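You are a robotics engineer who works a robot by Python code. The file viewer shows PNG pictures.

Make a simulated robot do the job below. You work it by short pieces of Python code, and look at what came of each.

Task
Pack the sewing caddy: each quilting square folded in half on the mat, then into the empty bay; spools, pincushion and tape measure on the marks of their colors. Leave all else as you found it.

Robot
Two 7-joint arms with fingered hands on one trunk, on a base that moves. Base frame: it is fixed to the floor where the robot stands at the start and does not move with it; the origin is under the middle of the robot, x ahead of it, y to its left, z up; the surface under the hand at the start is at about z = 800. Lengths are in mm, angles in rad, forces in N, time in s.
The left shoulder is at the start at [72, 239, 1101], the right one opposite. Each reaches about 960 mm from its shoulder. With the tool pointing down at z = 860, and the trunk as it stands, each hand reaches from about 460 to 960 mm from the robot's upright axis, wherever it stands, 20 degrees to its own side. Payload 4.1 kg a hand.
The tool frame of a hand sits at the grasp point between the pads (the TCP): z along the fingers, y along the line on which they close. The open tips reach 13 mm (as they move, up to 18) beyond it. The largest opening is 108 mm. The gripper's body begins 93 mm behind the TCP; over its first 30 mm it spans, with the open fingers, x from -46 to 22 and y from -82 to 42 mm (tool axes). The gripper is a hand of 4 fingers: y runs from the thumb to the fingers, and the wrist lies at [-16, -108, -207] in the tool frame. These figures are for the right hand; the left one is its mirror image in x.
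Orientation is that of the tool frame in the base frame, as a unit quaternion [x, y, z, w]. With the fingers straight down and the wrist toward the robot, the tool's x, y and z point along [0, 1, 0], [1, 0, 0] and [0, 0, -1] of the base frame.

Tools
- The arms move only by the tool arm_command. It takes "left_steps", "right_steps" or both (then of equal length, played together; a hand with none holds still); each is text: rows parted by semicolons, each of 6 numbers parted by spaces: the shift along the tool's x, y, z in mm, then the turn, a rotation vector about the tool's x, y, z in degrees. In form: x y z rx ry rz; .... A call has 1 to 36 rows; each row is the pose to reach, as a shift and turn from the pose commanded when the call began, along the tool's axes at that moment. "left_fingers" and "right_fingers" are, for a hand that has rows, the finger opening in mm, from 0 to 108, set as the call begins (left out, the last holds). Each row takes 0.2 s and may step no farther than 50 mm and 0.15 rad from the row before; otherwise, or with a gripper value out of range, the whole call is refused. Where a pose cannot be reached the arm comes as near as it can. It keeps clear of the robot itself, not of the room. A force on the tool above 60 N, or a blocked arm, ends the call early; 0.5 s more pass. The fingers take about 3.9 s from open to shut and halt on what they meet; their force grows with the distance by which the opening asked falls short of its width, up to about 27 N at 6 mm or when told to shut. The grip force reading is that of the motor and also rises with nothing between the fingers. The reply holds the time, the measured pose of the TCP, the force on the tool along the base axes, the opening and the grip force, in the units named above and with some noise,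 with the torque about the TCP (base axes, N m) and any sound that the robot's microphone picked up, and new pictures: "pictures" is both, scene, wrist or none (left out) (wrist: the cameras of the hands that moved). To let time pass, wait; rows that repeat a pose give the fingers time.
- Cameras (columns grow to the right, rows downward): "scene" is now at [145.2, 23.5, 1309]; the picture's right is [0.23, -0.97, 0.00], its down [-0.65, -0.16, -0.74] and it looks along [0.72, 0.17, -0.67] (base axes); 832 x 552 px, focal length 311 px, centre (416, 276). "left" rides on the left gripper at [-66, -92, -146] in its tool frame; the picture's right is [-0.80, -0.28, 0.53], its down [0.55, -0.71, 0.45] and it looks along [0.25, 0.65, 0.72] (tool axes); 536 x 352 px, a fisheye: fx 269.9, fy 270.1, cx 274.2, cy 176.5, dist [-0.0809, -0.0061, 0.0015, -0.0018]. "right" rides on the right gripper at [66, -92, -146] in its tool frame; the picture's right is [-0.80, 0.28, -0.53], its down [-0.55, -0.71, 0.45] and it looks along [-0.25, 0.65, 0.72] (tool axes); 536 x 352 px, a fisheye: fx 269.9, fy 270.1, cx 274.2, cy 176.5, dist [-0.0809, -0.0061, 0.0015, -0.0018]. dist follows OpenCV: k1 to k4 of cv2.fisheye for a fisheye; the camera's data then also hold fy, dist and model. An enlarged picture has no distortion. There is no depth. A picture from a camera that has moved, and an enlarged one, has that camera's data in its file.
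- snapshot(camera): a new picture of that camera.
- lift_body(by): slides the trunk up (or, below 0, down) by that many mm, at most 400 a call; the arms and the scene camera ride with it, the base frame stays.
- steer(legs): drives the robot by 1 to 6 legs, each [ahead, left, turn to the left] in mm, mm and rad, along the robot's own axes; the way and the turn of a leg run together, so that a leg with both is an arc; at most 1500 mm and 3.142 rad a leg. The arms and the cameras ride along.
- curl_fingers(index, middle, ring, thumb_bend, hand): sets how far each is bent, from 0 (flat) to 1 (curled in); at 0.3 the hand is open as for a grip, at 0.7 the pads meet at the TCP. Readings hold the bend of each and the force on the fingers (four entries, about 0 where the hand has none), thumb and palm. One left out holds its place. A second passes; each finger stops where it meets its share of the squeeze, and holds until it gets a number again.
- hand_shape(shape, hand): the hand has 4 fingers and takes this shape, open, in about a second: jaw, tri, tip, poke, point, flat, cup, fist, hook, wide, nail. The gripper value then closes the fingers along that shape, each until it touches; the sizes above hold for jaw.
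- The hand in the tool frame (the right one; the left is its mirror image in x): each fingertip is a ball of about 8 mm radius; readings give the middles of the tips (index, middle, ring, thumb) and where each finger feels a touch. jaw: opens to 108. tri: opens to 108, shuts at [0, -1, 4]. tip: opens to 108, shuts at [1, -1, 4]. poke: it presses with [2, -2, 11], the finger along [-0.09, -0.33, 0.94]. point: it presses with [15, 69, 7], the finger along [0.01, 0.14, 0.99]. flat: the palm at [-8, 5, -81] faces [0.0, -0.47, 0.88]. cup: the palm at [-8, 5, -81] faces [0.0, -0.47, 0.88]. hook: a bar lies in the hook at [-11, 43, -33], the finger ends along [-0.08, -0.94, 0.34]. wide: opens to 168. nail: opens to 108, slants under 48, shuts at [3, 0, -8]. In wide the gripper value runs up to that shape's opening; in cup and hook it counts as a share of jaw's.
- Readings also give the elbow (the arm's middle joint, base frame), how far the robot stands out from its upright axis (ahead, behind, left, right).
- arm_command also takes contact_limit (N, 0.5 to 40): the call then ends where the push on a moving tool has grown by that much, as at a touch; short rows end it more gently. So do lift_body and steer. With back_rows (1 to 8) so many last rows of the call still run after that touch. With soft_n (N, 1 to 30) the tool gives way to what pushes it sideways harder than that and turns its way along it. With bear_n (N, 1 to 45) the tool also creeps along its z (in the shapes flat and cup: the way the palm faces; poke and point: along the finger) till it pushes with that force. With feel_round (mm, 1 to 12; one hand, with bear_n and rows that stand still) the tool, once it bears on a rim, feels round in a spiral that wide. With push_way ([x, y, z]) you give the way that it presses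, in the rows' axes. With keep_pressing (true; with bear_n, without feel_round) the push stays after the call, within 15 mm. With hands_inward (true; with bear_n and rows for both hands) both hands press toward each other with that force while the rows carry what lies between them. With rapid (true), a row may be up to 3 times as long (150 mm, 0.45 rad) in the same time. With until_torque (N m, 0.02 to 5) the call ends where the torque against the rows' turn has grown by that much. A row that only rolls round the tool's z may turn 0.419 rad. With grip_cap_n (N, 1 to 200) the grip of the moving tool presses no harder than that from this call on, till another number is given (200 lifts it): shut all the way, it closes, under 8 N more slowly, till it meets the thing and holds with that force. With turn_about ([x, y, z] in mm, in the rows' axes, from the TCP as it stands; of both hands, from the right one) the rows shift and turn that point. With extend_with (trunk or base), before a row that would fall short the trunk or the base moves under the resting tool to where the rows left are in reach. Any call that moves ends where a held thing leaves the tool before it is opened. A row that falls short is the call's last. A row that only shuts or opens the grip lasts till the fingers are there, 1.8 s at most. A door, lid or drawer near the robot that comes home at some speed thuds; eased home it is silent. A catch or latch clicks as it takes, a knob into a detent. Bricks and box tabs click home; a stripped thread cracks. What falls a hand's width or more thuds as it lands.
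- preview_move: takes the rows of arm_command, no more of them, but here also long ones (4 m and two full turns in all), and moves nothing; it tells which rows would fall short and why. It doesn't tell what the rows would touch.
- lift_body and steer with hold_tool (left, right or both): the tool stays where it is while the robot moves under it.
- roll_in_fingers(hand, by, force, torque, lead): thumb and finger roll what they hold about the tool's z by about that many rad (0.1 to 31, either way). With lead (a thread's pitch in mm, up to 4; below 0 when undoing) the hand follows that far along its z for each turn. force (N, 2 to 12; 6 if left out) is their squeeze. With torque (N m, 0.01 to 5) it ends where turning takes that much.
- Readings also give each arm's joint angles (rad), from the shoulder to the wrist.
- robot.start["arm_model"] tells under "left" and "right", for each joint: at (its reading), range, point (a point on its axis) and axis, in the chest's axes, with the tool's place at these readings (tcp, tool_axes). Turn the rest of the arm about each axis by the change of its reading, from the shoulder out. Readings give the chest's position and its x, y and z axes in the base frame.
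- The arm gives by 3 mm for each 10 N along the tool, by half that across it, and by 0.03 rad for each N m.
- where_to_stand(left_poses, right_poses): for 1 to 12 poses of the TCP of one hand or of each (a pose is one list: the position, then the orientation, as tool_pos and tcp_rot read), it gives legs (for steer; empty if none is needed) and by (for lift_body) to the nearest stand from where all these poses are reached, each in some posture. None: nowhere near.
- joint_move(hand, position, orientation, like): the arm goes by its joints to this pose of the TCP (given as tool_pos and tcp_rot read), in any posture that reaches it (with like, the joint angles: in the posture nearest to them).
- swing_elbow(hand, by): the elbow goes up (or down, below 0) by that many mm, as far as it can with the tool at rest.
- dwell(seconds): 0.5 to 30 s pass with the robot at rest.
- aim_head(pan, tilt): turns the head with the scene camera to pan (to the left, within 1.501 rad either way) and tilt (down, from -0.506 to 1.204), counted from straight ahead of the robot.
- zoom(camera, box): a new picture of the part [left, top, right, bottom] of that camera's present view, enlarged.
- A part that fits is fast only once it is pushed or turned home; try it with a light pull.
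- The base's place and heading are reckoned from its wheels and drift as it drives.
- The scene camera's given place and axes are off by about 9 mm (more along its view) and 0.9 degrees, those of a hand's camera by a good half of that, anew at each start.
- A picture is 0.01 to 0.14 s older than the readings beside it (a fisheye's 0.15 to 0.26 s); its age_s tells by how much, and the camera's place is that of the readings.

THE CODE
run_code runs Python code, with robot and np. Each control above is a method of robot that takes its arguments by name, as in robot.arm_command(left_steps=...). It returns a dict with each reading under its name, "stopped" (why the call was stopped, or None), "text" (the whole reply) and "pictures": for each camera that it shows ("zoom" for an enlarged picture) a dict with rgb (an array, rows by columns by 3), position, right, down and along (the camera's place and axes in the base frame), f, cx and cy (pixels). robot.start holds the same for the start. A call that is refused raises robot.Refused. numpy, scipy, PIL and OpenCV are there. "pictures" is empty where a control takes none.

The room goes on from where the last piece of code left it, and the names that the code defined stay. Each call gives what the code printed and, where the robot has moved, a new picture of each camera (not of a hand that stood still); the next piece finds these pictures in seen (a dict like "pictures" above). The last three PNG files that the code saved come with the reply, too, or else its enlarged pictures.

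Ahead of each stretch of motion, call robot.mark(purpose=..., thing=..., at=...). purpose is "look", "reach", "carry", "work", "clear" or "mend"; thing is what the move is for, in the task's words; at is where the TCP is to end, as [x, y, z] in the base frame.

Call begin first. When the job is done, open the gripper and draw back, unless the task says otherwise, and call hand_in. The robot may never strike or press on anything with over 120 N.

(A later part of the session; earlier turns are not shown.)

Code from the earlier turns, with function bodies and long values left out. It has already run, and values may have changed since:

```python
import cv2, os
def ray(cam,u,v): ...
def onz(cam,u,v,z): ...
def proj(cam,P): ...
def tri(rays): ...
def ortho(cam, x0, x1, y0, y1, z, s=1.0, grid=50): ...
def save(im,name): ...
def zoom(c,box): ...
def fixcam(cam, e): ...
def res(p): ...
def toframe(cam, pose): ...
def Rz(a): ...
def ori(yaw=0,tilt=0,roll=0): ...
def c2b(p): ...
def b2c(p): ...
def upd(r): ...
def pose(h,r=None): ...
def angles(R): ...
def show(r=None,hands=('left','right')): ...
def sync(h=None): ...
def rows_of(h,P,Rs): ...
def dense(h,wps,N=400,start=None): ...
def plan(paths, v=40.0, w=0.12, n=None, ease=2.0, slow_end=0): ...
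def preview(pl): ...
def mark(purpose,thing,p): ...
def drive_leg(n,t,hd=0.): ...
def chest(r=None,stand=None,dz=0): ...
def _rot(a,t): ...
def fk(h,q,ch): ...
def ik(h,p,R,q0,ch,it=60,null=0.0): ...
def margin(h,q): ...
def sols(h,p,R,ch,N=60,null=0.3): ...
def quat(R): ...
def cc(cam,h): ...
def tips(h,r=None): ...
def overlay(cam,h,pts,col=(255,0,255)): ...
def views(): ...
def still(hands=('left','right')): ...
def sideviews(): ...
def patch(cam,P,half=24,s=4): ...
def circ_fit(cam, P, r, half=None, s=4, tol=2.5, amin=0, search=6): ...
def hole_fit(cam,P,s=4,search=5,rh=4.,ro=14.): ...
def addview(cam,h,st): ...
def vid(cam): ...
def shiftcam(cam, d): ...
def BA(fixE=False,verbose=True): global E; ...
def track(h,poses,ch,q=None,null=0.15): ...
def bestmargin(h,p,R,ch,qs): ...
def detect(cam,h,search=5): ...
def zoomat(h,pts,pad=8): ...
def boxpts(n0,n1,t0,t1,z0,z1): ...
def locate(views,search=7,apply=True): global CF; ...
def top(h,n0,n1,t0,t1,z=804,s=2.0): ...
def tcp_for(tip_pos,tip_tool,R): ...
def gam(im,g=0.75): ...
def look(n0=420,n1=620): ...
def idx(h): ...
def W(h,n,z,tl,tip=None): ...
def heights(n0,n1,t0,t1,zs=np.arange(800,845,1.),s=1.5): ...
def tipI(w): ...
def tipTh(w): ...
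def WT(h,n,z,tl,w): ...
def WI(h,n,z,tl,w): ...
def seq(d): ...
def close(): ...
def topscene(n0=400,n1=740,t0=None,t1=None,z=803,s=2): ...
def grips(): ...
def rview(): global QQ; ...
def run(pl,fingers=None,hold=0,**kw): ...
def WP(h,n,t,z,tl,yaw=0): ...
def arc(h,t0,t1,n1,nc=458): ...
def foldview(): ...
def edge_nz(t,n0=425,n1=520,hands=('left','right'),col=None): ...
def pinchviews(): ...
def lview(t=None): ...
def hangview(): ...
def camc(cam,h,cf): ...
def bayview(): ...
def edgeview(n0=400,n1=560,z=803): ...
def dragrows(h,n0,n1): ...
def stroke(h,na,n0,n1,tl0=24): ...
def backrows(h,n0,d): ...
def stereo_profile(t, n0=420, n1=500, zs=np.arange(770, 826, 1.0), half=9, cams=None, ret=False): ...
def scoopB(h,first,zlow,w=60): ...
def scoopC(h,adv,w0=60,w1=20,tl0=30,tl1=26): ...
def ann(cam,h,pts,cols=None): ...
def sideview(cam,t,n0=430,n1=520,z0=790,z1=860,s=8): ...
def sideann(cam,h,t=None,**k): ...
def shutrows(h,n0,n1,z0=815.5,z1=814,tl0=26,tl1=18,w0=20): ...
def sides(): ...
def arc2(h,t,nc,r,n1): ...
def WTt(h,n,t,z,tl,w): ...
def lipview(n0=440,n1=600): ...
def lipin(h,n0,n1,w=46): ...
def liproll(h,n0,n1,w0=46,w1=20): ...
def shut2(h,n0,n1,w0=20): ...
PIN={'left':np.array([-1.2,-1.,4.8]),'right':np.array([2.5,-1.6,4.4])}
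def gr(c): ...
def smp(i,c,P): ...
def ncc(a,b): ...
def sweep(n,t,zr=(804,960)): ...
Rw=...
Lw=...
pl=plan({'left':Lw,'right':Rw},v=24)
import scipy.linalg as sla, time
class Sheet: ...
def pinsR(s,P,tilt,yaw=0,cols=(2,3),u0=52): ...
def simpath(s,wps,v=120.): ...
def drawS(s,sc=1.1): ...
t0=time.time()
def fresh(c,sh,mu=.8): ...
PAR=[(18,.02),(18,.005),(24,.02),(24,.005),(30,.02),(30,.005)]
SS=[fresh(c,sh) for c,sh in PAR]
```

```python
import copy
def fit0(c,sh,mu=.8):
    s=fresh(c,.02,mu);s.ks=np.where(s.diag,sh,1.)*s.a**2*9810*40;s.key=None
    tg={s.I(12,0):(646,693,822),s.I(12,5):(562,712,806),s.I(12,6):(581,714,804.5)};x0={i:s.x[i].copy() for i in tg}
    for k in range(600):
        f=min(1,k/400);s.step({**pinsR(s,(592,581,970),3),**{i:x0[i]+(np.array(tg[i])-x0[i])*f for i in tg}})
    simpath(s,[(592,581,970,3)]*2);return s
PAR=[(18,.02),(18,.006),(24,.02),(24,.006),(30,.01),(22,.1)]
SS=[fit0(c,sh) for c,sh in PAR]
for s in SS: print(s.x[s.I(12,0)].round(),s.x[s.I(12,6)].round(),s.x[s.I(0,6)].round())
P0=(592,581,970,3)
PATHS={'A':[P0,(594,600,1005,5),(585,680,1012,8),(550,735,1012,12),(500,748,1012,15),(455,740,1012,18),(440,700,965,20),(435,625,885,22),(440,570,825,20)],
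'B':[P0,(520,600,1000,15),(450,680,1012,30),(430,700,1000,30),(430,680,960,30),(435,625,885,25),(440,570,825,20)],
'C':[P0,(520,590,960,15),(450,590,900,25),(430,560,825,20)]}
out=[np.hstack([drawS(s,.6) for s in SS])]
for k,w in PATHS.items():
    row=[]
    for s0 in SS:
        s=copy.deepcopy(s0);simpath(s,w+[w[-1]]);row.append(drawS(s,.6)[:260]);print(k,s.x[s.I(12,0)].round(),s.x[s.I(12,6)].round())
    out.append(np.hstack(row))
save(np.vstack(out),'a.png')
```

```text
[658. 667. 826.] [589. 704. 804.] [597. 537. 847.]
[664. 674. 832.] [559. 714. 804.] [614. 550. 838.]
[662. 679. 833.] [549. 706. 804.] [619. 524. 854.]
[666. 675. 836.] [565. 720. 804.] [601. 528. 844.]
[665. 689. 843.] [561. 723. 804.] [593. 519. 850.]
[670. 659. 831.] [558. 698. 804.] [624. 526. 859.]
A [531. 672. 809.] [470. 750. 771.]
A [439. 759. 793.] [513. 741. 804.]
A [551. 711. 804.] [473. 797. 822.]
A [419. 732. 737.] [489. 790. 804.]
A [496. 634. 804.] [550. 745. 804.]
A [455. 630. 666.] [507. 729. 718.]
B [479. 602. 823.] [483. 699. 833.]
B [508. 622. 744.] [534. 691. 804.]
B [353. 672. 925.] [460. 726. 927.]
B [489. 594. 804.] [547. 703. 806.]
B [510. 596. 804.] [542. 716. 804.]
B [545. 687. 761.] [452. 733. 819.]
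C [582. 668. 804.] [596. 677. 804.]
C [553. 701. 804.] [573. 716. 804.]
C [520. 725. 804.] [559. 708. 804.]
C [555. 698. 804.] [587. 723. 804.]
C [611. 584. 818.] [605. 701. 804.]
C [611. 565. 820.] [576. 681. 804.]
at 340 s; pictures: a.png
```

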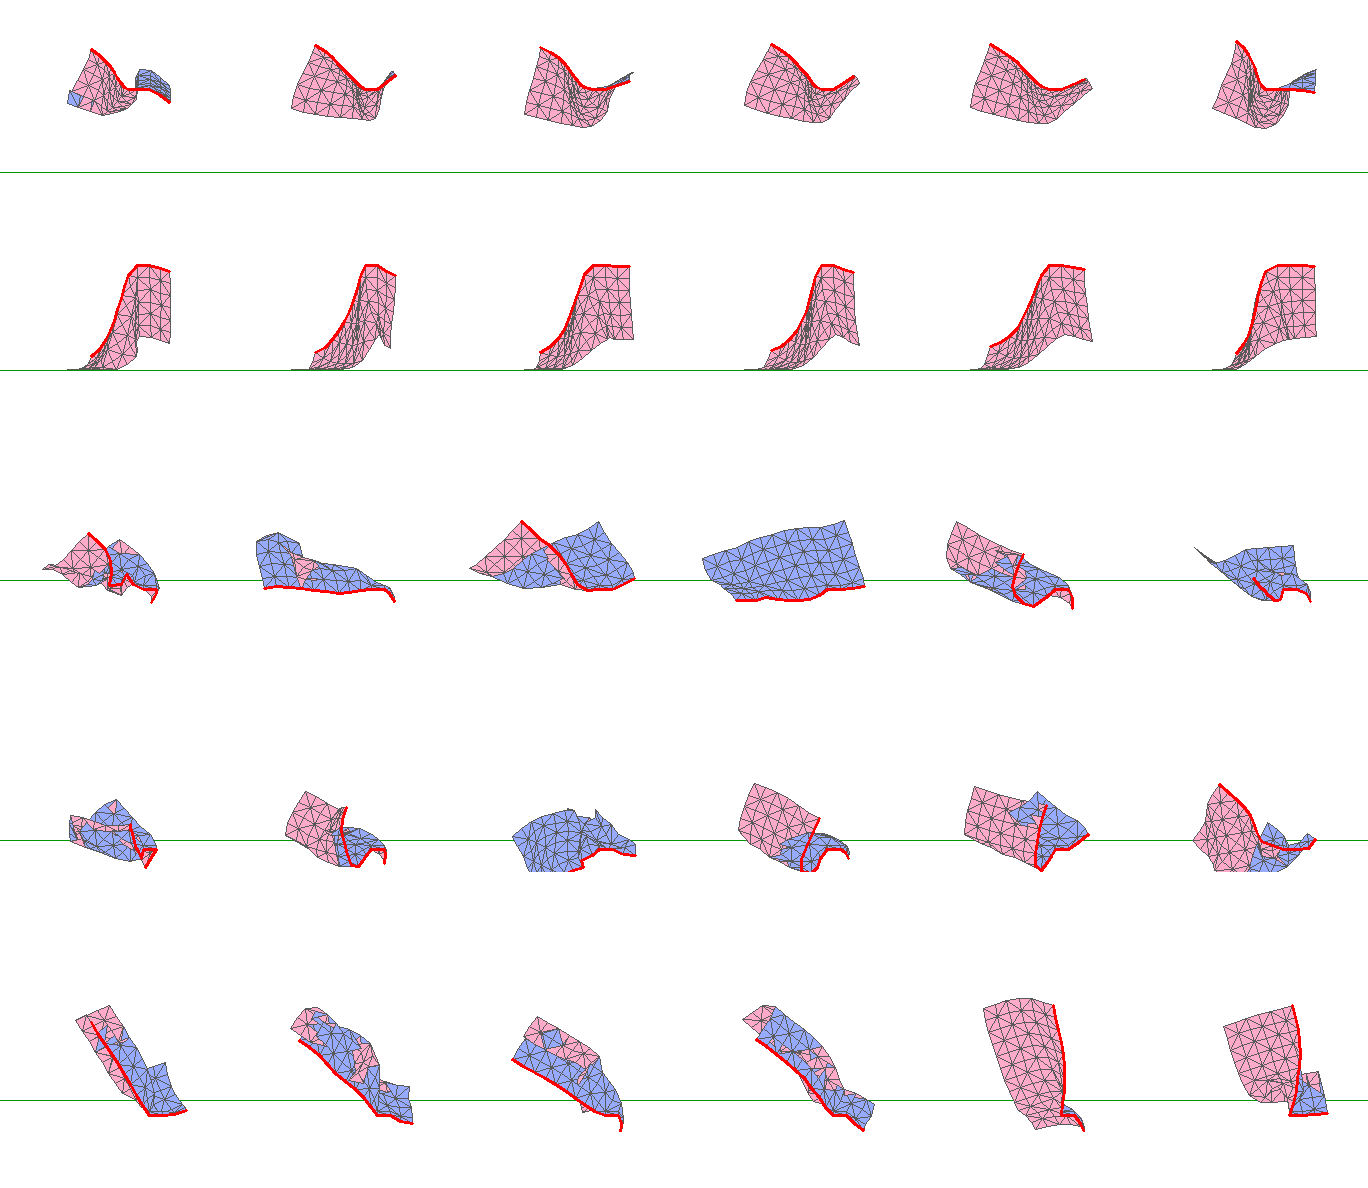

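```python
PATHS={'A':[P0,(665,581,970,3),(645,535,925,0)],'B':[P0,(665,581,970,3),(645,548,945,0)]}
out=[]
for k,w in PATHS.items():
    row=[]
    for s0 in SS:
        s=copy.deepcopy(s0);simpath(s,w+[w[-1]],v=80);row.append(drawS(s,.7));print(k,[s.x[s.I(i,0)].round().tolist() for i in(12,10,8)],s.x[s.I(10,2)].round())
    out.append(np.hstack(row))
save(np.vstack(out),'a.png')
for sn in(-127,-100):
    ch=chest(stand=(sn,648));print(sn,[(x[1],x[3],x[0]) for x in track('left',[((655,670,870),ori(0,-15,0)),((650,655,830),ori(0,-15,r_))],ch)][-1:] if 0 else '')
    for r_ in(-20,0,20):
        R=ori(0,-15,r_);print(r_,R[:,2].round(2),track('left',[((655,700,900),R),((650,655,830),R)],ch)[-1])
```

```text
A [[680.0, 679.0, 814.0], [678.0, 641.0, 829.0], [669.0, 610.0, 855.0]] [644. 638. 806.]
A [[677.0, 686.0, 820.0], [673.0, 647.0, 834.0], [667.0, 614.0, 857.0]] [645. 652. 805.]
A [[679.0, 697.0, 833.0], [678.0, 657.0, 845.0], [671.0, 622.0, 865.0]] [654. 652. 812.]
A [[681.0, 689.0, 825.0], [678.0, 649.0, 837.0], [671.0, 615.0, 860.0]] [650. 657. 808.]
A [[690.0, 693.0, 833.0], [685.0, 653.0, 843.0], [675.0, 618.0, 863.0]] [657. 659. 812.]
A [[702.0, 675.0, 819.0], [695.0, 639.0, 837.0], [680.0, 610.0, 864.0]] [662. 633. 812.]
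B [[678.0, 681.0, 821.0], [673.0, 645.0, 841.0], [663.0, 617.0, 870.0]] [643. 638. 813.]
B [[675.0, 685.0, 825.0], [670.0, 647.0, 841.0], [661.0, 617.0, 868.0]] [645. 651. 809.]
B [[685.0, 690.0, 832.0], [681.0, 652.0, 848.0], [671.0, 621.0, 873.0]] [655. 646. 816.]
B [[680.0, 688.0, 831.0], [676.0, 649.0, 844.0], [667.0, 618.0, 869.0]] [650. 655. 812.]
B [[687.0, 694.0, 837.0], [681.0, 655.0, 850.0], [670.0, 623.0, 874.0]] [656. 658. 817.]
B [[703.0, 666.0, 821.0], [692.0, 634.0, 845.0], [675.0, 612.0, 876.0]] [659. 629. 821.]
-127 
-20 [-0.2 -0.3 -0.9] ([1.62, 0.6, -1.32, 0.85, -1.44, 1.15, -2.41], np.float64(0.0), [338.0, 950.0, 1013.0], np.float64(0.6))
0 [-0.3  0.  -1. ] ([1.76, 0.44, -1.49, 0.67, -1.49, 1.3, -2.55], np.float64(0.0), [340.0, 878.0, 1044.0], np.float64(0.45))
20 [-0.2  0.3 -0.9] ([1.83, 0.24, -1.61, 0.44, -1.59, 1.44, -2.74], np.float64(0.0), [331.0, 797.0, 1046.0], np.float64(0.27))
-100 
-20 [-0.2 -0.3 -0.9] ([1.62, 0.66, -1.34, 1.01, -1.45, 1.13, -2.3], np.float64(0.0), [359.0, 974.0, 1021.0], np.float64(0.7))
0 [-0.3  0.  -1. ] ([1.77, 0.52, -1.51, 0.86, -1.5, 1.3, -2.43], np.float64(0.0), [363.0, 904.0, 1057.0], np.float64(0.57))
20 [-0.2  0.3 -0.9] ([1.86, 0.34, -1.65, 0.68, -1.57, 1.44, -2.59], np.float64(0.0), [358.0, 829.0, 1067.0], np.float64(0.41))
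at 340 s; pictures: a.png
```

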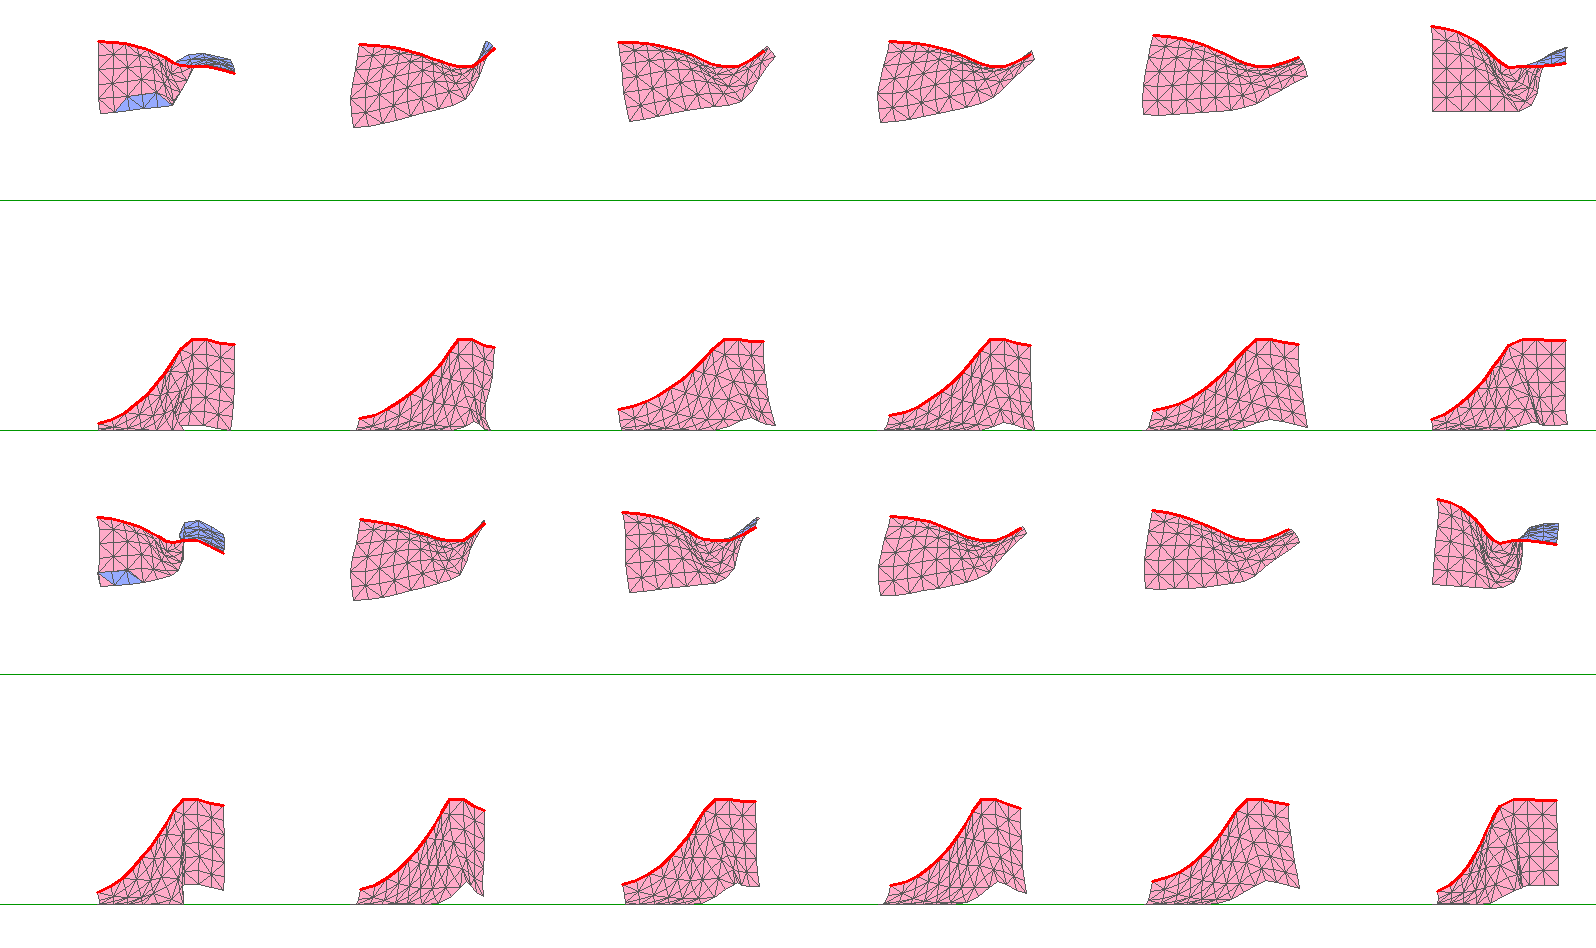

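```python
def WPo(h,p,R,pin=None): return (np.array(p,float)-R@(PIN[h] if pin is None else np.array(pin)),R)
RL=ori(0,-8,-20)
print(track('left',[((645,715,890),RL),((645,650,830),RL)],chest())[-1])
pl=plan({'left':[((625,745,940),ori(0,-3,-10)),((645,712,892),RL)],'right':[WP('right',606,560,955,2),WP('right',615,537,928,0)]},v=14)
print(len(pl['left'][0]),preview(pl)[:40])
mark('mend','pink quilting square',pl['left'][0][-1])
r=run(pl,fingers={'left':46});show()
S=cc(zoomat('scene',boxpts(540,690,480,740,800,940),1),'scene');Lc=cc(robot.snapshot(camera='left')['pictures']['left'],'left');Rc=cc(robot.snapshot(camera='right')['pictures']['right'],'right')
save(gam(S['rgb']),'c.png');save(np.hstack([gam(ortho(x,520,720,520,740,825,3,grid=20)) for x in(Lc,Rc)]),'b.png')
```

```text
([1.63, 0.45, -1.29, 0.53, -1.45, 1.06, -2.61], np.float64(0.0), [275.0, 896.0, 1000.0], np.float64(0.39))
10 every row is in reach
left fingertips at
t 343.6 stopped None base [-200.2  648.3] 0.001 chest z 940.1
left [644.6 712.  892.5] [ -0.2  -7.9 -20.1] F [-1.6  0.3  2.2] w 46.2 g 0.0 ff [0.0, 0.1, 0.1, 0.0, 0.1, 0.0] elbow [ 266.1  938.8 1027. ]
    tips [[-0.6, 31.1, 5.6], [8.9, -4.1, -51.0], [27.2, -7.4, -59.7], [3.2, -30.9, 2.8]] q [1.655, 0.572, -1.168, 0.578, -1.497, 1.18, -2.67]
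right [616.1 534.  932.8] [ 0.1  0.1 -0.2] F [ 0.3 -0.6 -0.3] w 0.0 g 9.8 ff [0.0, 0.1, 0.0, 0.0, 0.0, 0.1] elbow [ 246.6  316.  1076. ]
    tips [[2.4, 5.9, 4.9], [-9.5, -2.4, -64.0], [-26.1, -3.4, -71.6], [1.3, -9.4, 3.9]] q [1.754, 0.719, -1.248, 0.904, -1.77, 1.281, -2.559]
at 344 s; pictures: scene, right, left, c.png, b.png
```

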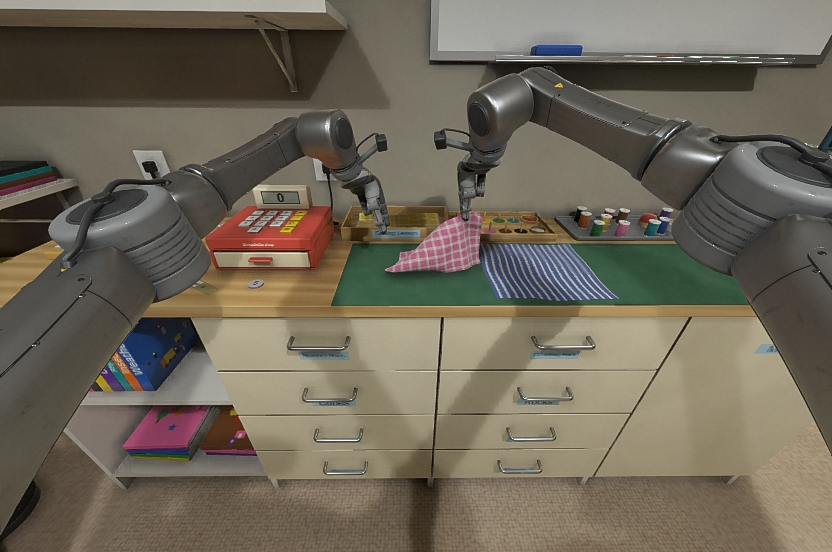

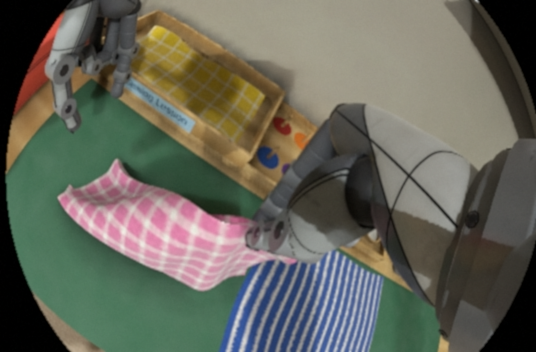

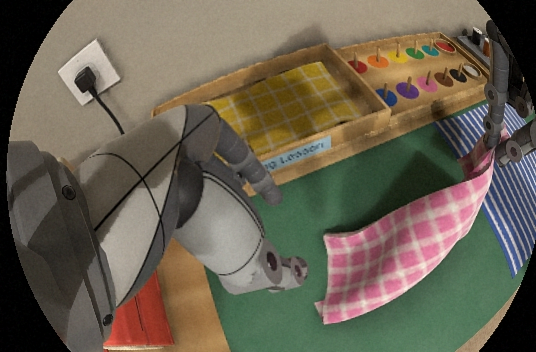

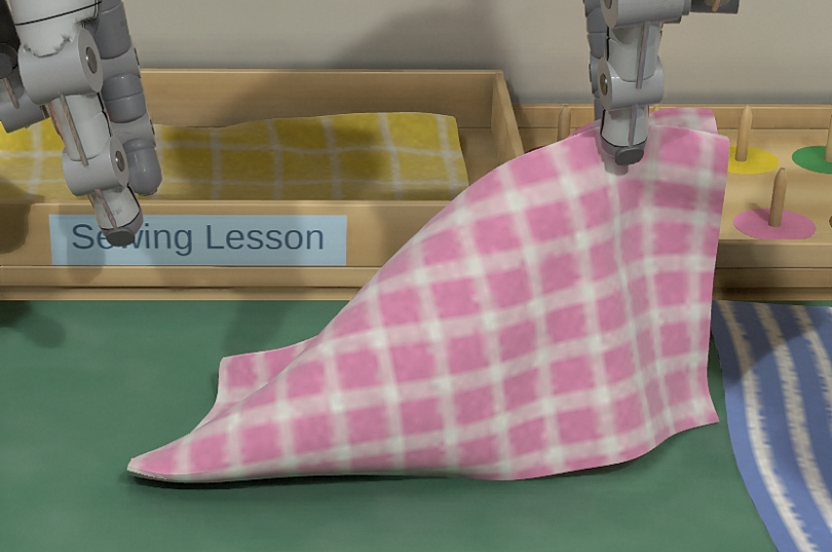

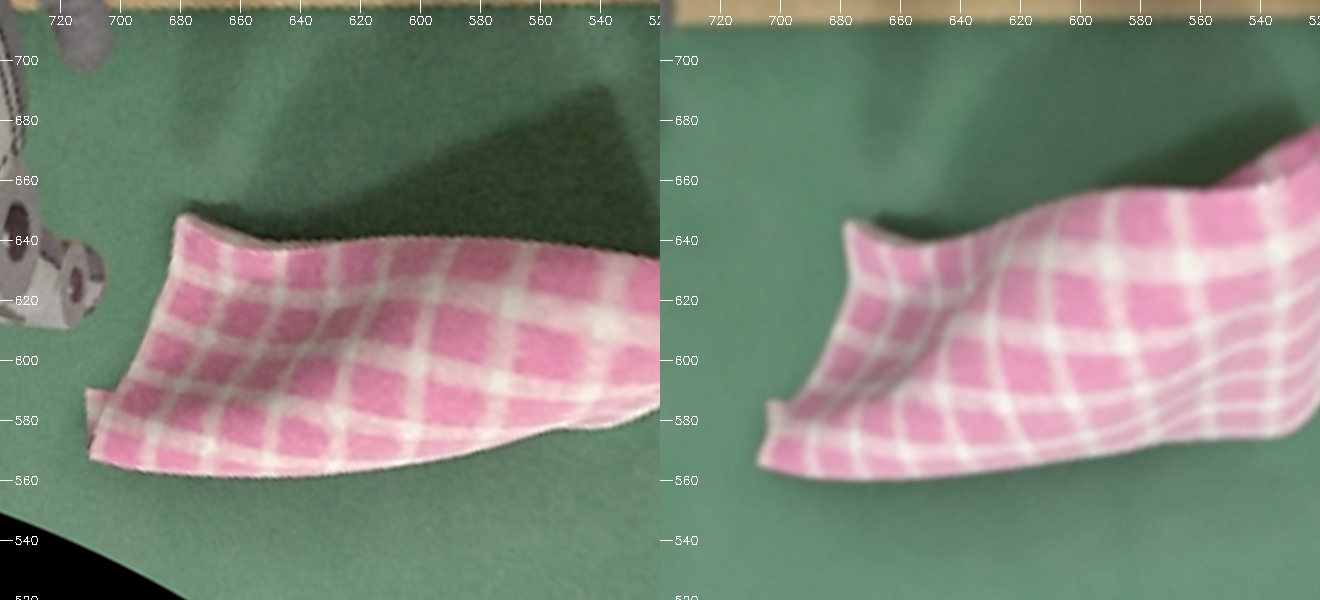

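```python
def tri2(pairs,z=825):
    rs=[]
    for c,(n,t) in pairs:
        d=np.array([n,t,z])-c['position'];rs.append((c['position'],d/np.linalg.norm(d)))
    X,e=tri(rs);return X.round(1),np.round(e,1)
print(Lc['position'],Rc['position'],S['position'])
for a,b in [((648,678),(646,676)),((626,668),(622,662)),((621,648),(620,649)),((621,630),(622,637)),((624,612),(630,627)),((624,594),(635,611)),((620,568),(632,590)),((641,664),(640,664)),((637,645),(639,650)),((638,627),(641,638)),((640,608),(647,622))]:
    X,e=tri2([(Lc,a),(Rc,b)]);print(a,X,e,proj(S,X).round())
print(tri([ray(S,222,358),(Lc['position'],(np.array([648,678,825])-Lc['position'])/np.linalg.norm(np.array([648,678,825])-Lc['position']))]))
```

```text
[ 574.3  706.2 1069.3] [ 520.   595.9 1082.7] [ -32.2  643.1 1173.4]
(648, 678) [649.2 677.6 819.5] [0.5 0.5] [[227. 349.]]
(626, 668) [628.8 665.8 809.4] [0.6 0.6] [[255. 397.]]
(621, 648) [620.2 648.6 826.1] [0.6 0.6] [[299. 370.]]
(621, 630) [617.6 634.6 838.3] [0.9 0.9] [[336. 345.]]
(624, 612) [617.8 623.4 854.2] [0.3 0.3] [[366. 307.]]
(624, 594) [618.  609.4 860.2] [1.3 1.3] [[404. 292.]]
(620, 568) [612.9 591.3 867.1] [0.8 0.8] [[454. 282.]]
(641, 664) [640.8 664.1 824.3] [0.4 0.4] [[260. 349.]]
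(637, 645) [634.2 647.7 835.7] [0.1 0.1] [[302. 331.]]
(638, 627) [631.7 634.3 846.4] [0.7 0.7] [[337. 309.]]
(640, 608) [632.7 619.2 853.4] [0.3 0.3] [[376. 292.]]
(array([650.7, 678.3, 815.2]), [np.float64(1.4358197740853562), np.float64(1.4358197740856598)])
at 344 s; pictures: none, as the robot has not moved
```

```python
RL=ori(0,-16,-28);C=np.array([633,642,839.])
def CP(y,z): return (C+RL@np.array([0,y,z-4.]),RL)
pl=plan({'left':[CP(-9,-22),CP(-11,19)]},v=14,slow_end=1)
print(pl['left'][0][-1],len(pl['left'][0]),preview(pl)[:300])
mark('mend','pink quilting square',pl['left'][0][-1])
r=run(pl);show();print(tips('left'))
def rampview():
    a=zoomat('scene',boxpts(590,670,590,700,800,880),1);save(gam(a['rgb']),'c.png')
    b=zoom('left',[225,150,375,320]);c=zoomat('right',boxpts(595,670,610,690,805,860),2);save(np.hstack([gam(b['rgb']),gam(c['rgb'])]),'b.png')
rampview()
```

```text
[618.8 635.  829.3] 11 every row is in reach
left fingertips at the last pose, as now bent (base frame): [[373.0, 825.0, 817.0], [341.0, 849.0, 870.0], [330.0, 867.0, 870.0], [316.0, 807.0, 834.0]]
t 347.0 stopped None base [-200.2  648.3] 0.001 chest z 940.1
left [617.4 634.2 829.7] [ -0.1 -15.5 -27.9] F [-0.3  0.9  1.4] w 46.2 g 0.0 ff [0.1, 0.0, 0.0, 0.1, 0.0, 0.1] elbow [273.1 915.7 985. ]
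    tips [[-0.6, 31.1, 5.6], [8.9, -4.1, -51.0], [27.2, -7.4, -59.7], [3.2, -30.9, 2.8]] q [1.569, 0.48, -1.15, 0.62, -1.456, 1.14, -2.508]
right [615.5 533.8 932.7] [ 0.1  0.1 -0.2] F [ 1.4 -0.1 -1.1] w 0.0 g 10.3 ff [0.0, 0.1, 0.0, 0.0, 0.0, 0.0] elbow [ 246.3  315.1 1076. ]
    tips [[2.4, 5.9, 4.9], [-9.5, -2.4, -64.0], [-26.1, -3.4, -71.6], [1.3, -9.4, 3.9]] q [1.754, 0.721, -1.25, 0.908, -1.772, 1.281, -2.557]
[[646.1 631.  816.9]
 [624.5 666.  870.2]
 [621.1 686.2 870.3]
 [586.6 635.8 834.1]]
at 347 s; pictures: scene, left, c.png, b.png
```

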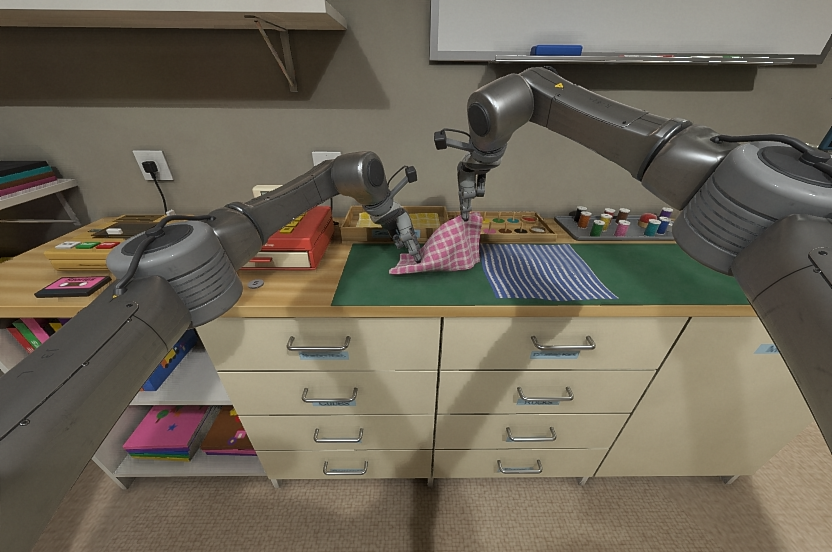

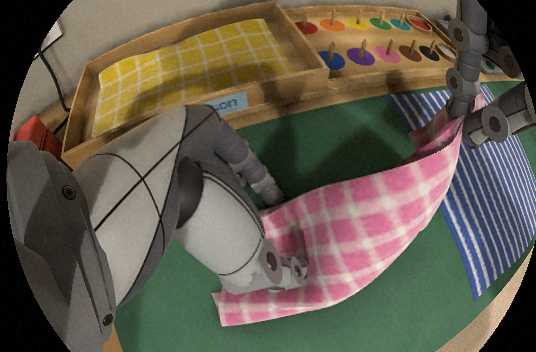

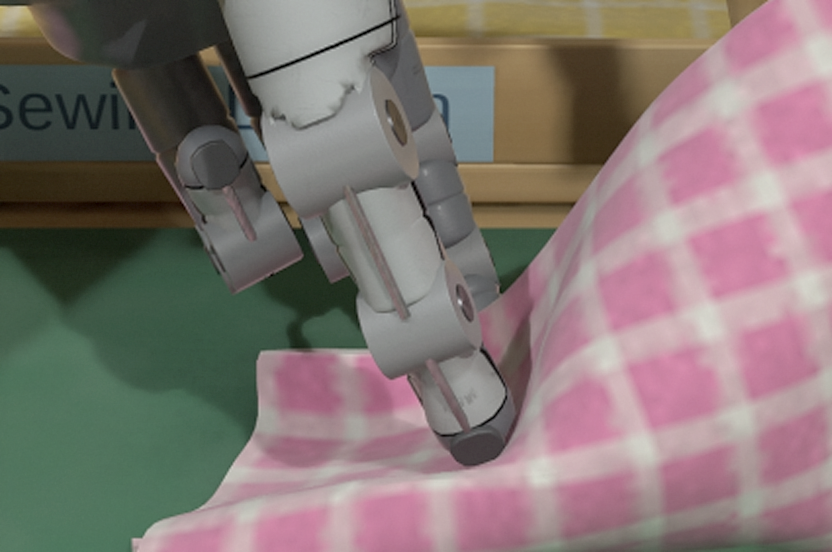

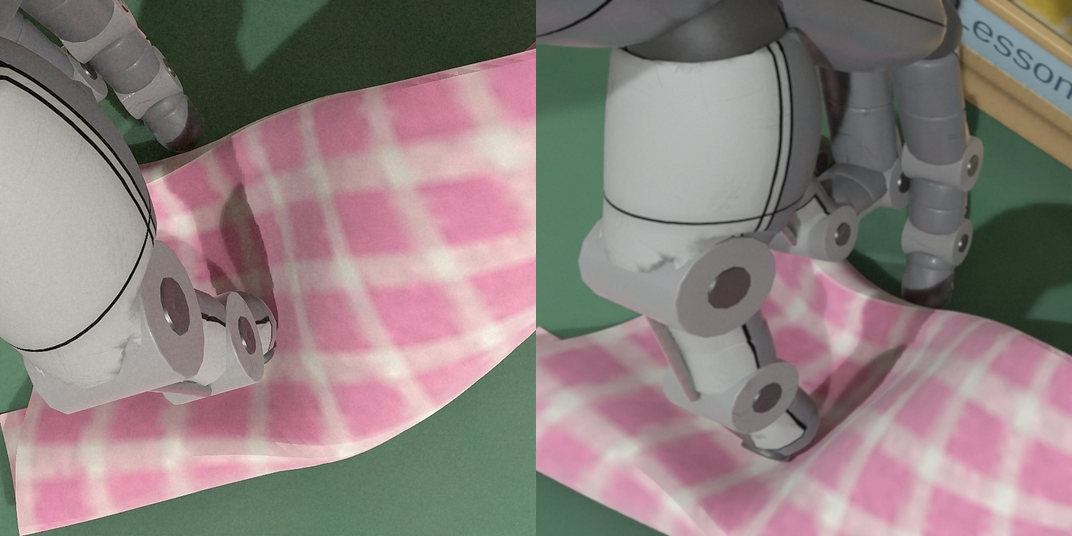

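```python
b=zoom('left',[225,160,325,260]);c=zoomat('right',boxpts(610,655,605,675,808,850),1);Lc=cc(b,'left');Rc=cc(c,'right')
Rl=pose('left')[1];T=tips('left')
def orthoplane(cam,o,e1,e2,half=(45,35),s=8):
    U,V=np.meshgrid(np.arange(-half[0],half[0],1/s),np.arange(half[1],-half[1],-1/s));P=o+U[...,None]*e1+V[...,None]*e2
    uv=proj(cam,P.reshape(-1,3)).reshape(U.shape+(2,)).astype(np.float32);return cv2.remap(np.ascontiguousarray(cam['rgb']),uv[...,0],uv[...,1],cv2.INTER_CUBIC)
save(np.hstack([gam(ortho(x,590,670,595,690,825,7,grid=10),.7) for x in(Lc,Rc)]),'a.png');print(Lc['position'],Rc['position'])
```

```text
[ 570.9  651.1 1013.5] [ 519.4  595.6 1082.6]
at 347 s; pictures: a.png
```

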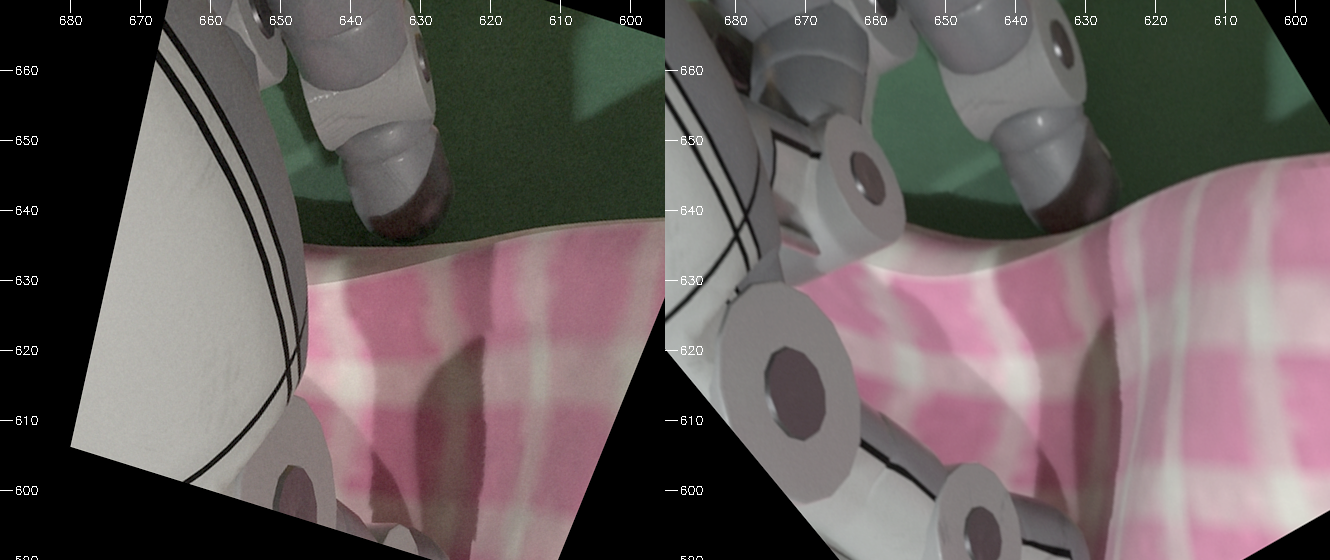

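```python
P=np.array([622,633,823.]);p0=tips('left')[0]
rows=[]
for k,tl in enumerate([-20,-23,-24,-23,-21,-18,-16,-15,-15,-15]):
    w=max(0,46-5.8*(k+0.7));R=ori(0,tl,-28);s_=1-w/46
    I=p0+(P+ori(0,-15,-28)@np.array([0,8,0])-p0)*s_-np.array([0,0,1.5])*np.sin(np.pi*s_)
    rows.append((I-R@tipI(w),R))
pl=seq({'left':rows})
mark('mend','pink quilting square',pl['left'][0][-1])
r=run(pl,fingers=0,grip_cap_n=10);show();print(tips('left'));rampview()
```

```text
t 349.5 stopped None base [-200.2  648.3] 0.001 chest z 940.1
left [621.7 635.7 826.7] [  0.1 -15.2 -27.7] F [-0.9  2.9  1.9] w 0.0 g 5.9 ff [0.1, 0.0, 0.1, 0.1, 0.0, 0.0] elbow [273.3 913.4 984. ]
    tips [[-1.9, 4.6, 3.7], [8.9, -4.1, -51.0], [27.2, -7.4, -59.7], [-1.2, -9.8, 4.6]] q [1.569, 0.473, -1.155, 0.602, -1.454, 1.129, -2.519]
right [615.6 533.8 932.7] [ 0.1  0.1 -0.2] F [-0.3 -0.2 -1. ] w 0.0 g 10.3 ff [0.1, 0.0, 0.0, 0.0, 0.0, 0.0] elbow [ 246.3  315.1 1076. ]
    tips [[2.4, 5.9, 4.9], [-9.5, -2.4, -64.0], [-26.1, -3.4, -71.6], [1.3, -9.4, 3.9]] q [1.754, 0.721, -1.25, 0.908, -1.772, 1.281, -2.557]
[[625.5 632.3 823.2]
 [628.5 667.3 867.3]
 [625.  687.5 867.4]
 [611.3 632.4 825.9]]
at 351 s; pictures: scene, left, c.png, b.png
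```

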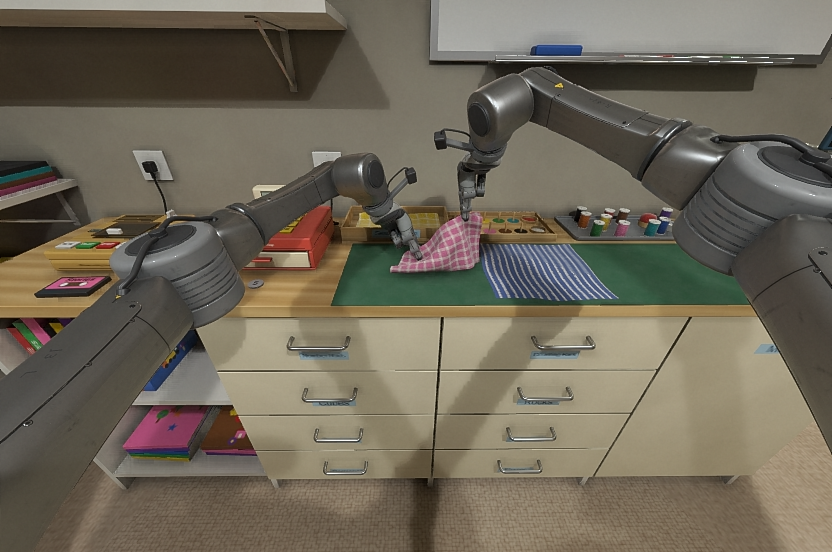

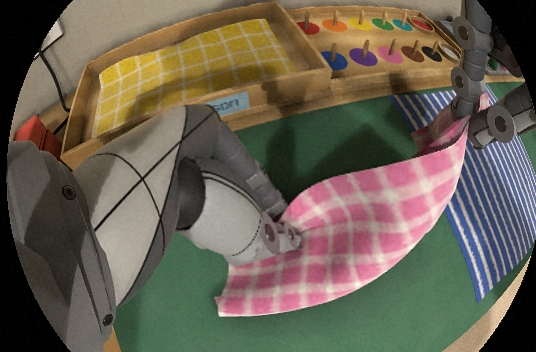

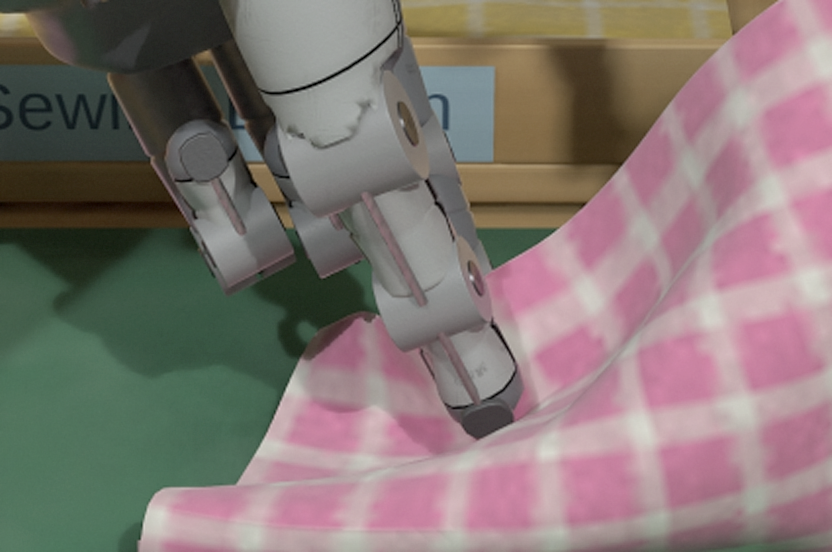

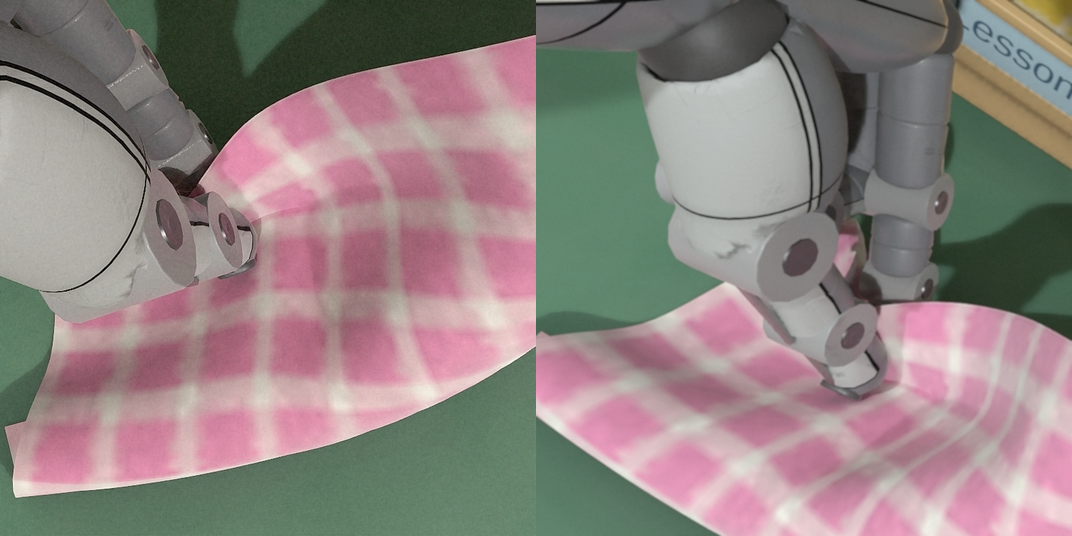

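```python
PIN['left']=np.array([-1.5,-2.5,4.2])
Lw=[WPo('left',p,ori(0,tl,ro)) for p,tl,ro in [((617,645,845),-12,-26),((603,685,900),-4,-20),((570,722,945),3,-14)]]
Rw=[WPo('right',p,ori(0,tl,ro)) for p,tl,ro in [((612,541,934),0,1),((598,556,948),2,3),((570,579,957),3,4)]]
pl=plan({'left':Lw,'right':Rw},v=16,ease=1.5)
d=[np.linalg.norm((a+Ra@PIN['left'])-(b+Rb@PIN['right'])).round() for a,Ra,b,Rb in zip(*pl['left'],*pl['right'])];print(d,preview(pl)[:40])
mark('mend','pink quilting square',pl['left'][0][-1])
r=run(pl);show()
save(gam(zoomat('scene',boxpts(540,600,500,800,800,985),1)['rgb']),'c.png')
```

```text
[np.float64(140.0), np.float64(137.0), np.float64(136.0), np.float64(136.0), np.float64(136.0), np.float64(137.0), np.float64(138.0), np.float64(139.0), np.float64(140.0), np.float64(142.0), np.float64(143.0), np.float64(144.0)] every row is in reach
left fingertips at
t 354.4 stopped None base [-200.2  648.3] 0.001 chest z 940.1
left [571.5 724.1 948.6] [ -0.1   3.1 -14.2] F [-1.  -0.   0.6] w 0.0 g 10.1 ff [0.1, 0.0, 0.0, 0.0, 0.0, 0.1] elbow [ 226.4 1029.5 1076. ]
    tips [[-2.6, 4.8, 4.8], [8.7, -1.9, -64.4], [27.3, -4.5, -70.8], [-1.3, -9.1, 3.8]] q [1.724, 0.853, -1.232, 1.19, -1.677, 1.143, -2.306]
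right [570.6 576.3 961.7] [0.  3.  4.1] F [ 1.3 -0.5 -1.8] w 0.0 g 10.3 ff [0.0, 0.1, 0.0, 0.0, 0.0, 0.0] elbow [ 235.6  298.9 1093. ]
    tips [[2.4, 5.9, 4.9], [-9.5, -2.4, -64.0], [-26.1, -3.4, -71.6], [1.3, -9.4, 3.9]] q [1.789, 0.78, -1.229, 1.131, -1.778, 1.297, -2.344]
at 355 s; pictures: scene, right, left, c.png
```

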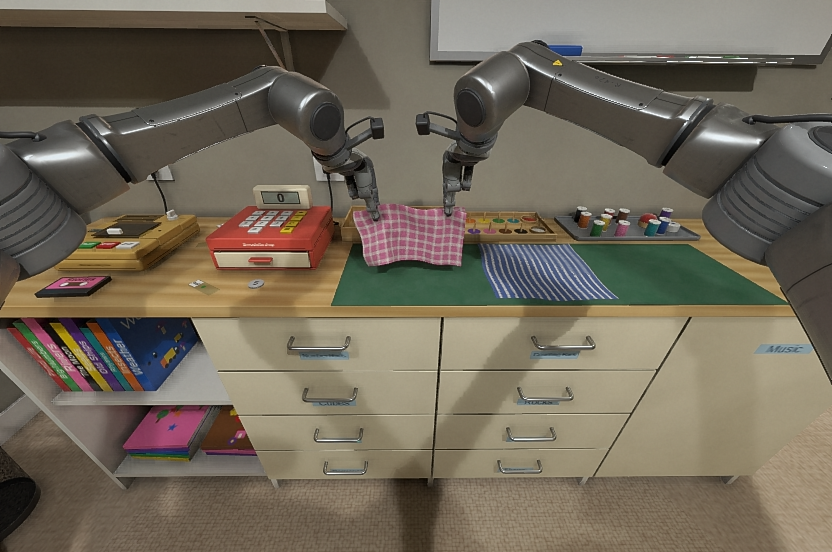

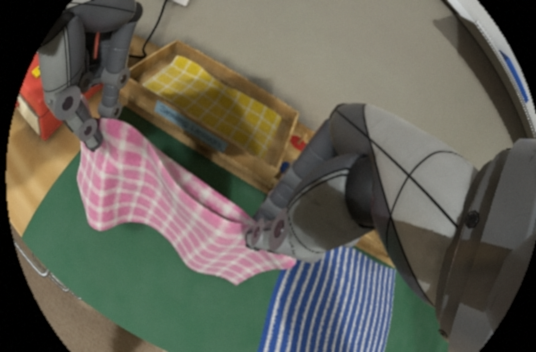

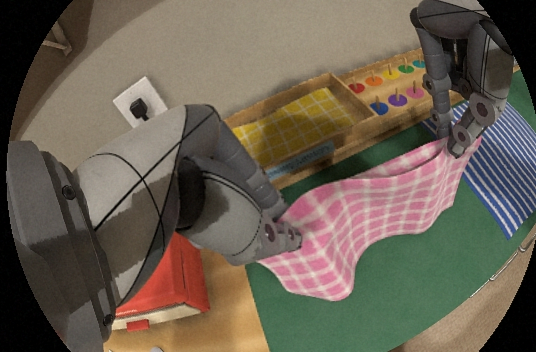

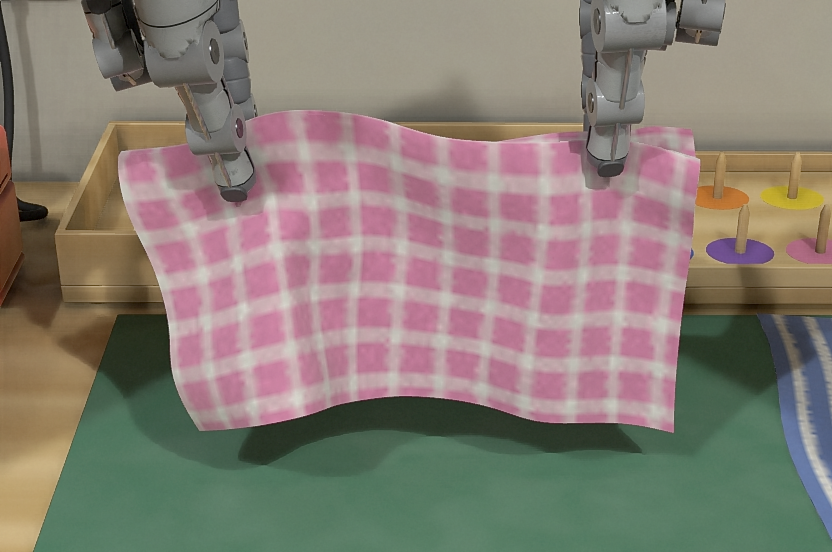

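```python
def pins2(s,q):
    d={}
    for (P,tl,ro),cols,u0,dep in zip(q,((9,10),(2,3)),(198,52),(20,8)):
        if P is None: continue
        R=ori(0,tl,ro);d.update({s.I(i,j):np.array(P)+R[:,0]*(i*s.a-u0)+R[:,2]*(j*s.a-dep) for i in cols for j in(0,1)})
    return d
def sim2(s,wps,v=80.):
    for a,b in zip(wps[:-1],wps[1:]):
        a,b=np.array(a,float),np.array(b,float);n=max(150,int(np.nanmax(np.abs(b-a))/v/0.002))
        for k in range(n):
            p=a+(b-a)*(k+1)/n;s.step(pins2(s,[(p[:3],p[3],p[4]),(None if np.isnan(p[5]) else p[5:8],p[8],p[9])]))
def fresh2(c,sh):
    s=Sheet(c=c);s.ks=np.where(s.diag,sh,1.)*s.a**2*9810*40;U,V=s.UV.T;s.x=np.c_[570+0.05*V*np.cos((U-200)/25),579+U-52,965-V];s.v=0*s.x
    sim2(s,[(570,725,945,3,0,570,579,957,3,0),(570,722,945,3,-15,570,579,957,3,4)]*1+[(570,722,945,3,-15,570,579,957,3,4)]);return s
S2=[fresh2(c,sh) for c,sh in PAR];N_=[np.nan]*5
c2=[(570,722,945,3,-15,570,579,957,3,4),(570,722,925,3,-10,572,581,925,3,6),(588,718,918,2,-5,598,588,885,0,14),(610,708,918,0,0,632,600,835,-10,24)]
c4=[(610,708,918,0,0,*N_),(610,708,918,0,0,*N_),(612,700,960,0,0,*N_),(612,700,960,0,0,*N_),(615,745,922,0,0,*N_),(615,745,922,0,0,*N_)]
out=[[],[],[]]
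for s0 in S2:
    s=copy.deepcopy(s0);sim2(s,c2);out[0].append(drawS(s,.62));sim2(s,c4[:4]);out[1].append(drawS(s,.62));sim2(s,c4[3:]);out[2].append(drawS(s,.62));print([s.x[s.I(i,0)].round().tolist() for i in(0,1,2,3)])
save(np.vstack([np.hstack(o) for o in out]),'a.png')
```

```text
[[672.0, 621.0, 809.0], [664.0, 639.0, 816.0], [657.0, 654.0, 827.0], [649.0, 667.0, 842.0]]
[[659.0, 618.0, 809.0], [650.0, 635.0, 815.0], [644.0, 652.0, 825.0], [637.0, 667.0, 838.0]]
[[667.0, 612.0, 814.0], [660.0, 630.0, 821.0], [653.0, 646.0, 833.0], [646.0, 659.0, 848.0]]
[[652.0, 623.0, 809.0], [641.0, 640.0, 814.0], [635.0, 658.0, 823.0], [628.0, 672.0, 837.0]]
[[697.0, 613.0, 830.0], [687.0, 630.0, 834.0], [677.0, 647.0, 842.0], [666.0, 661.0, 853.0]]
[[705.0, 642.0, 814.0], [695.0, 657.0, 823.0], [684.0, 670.0, 835.0], [673.0, 680.0, 850.0]]
at 355 s; pictures: a.png
```

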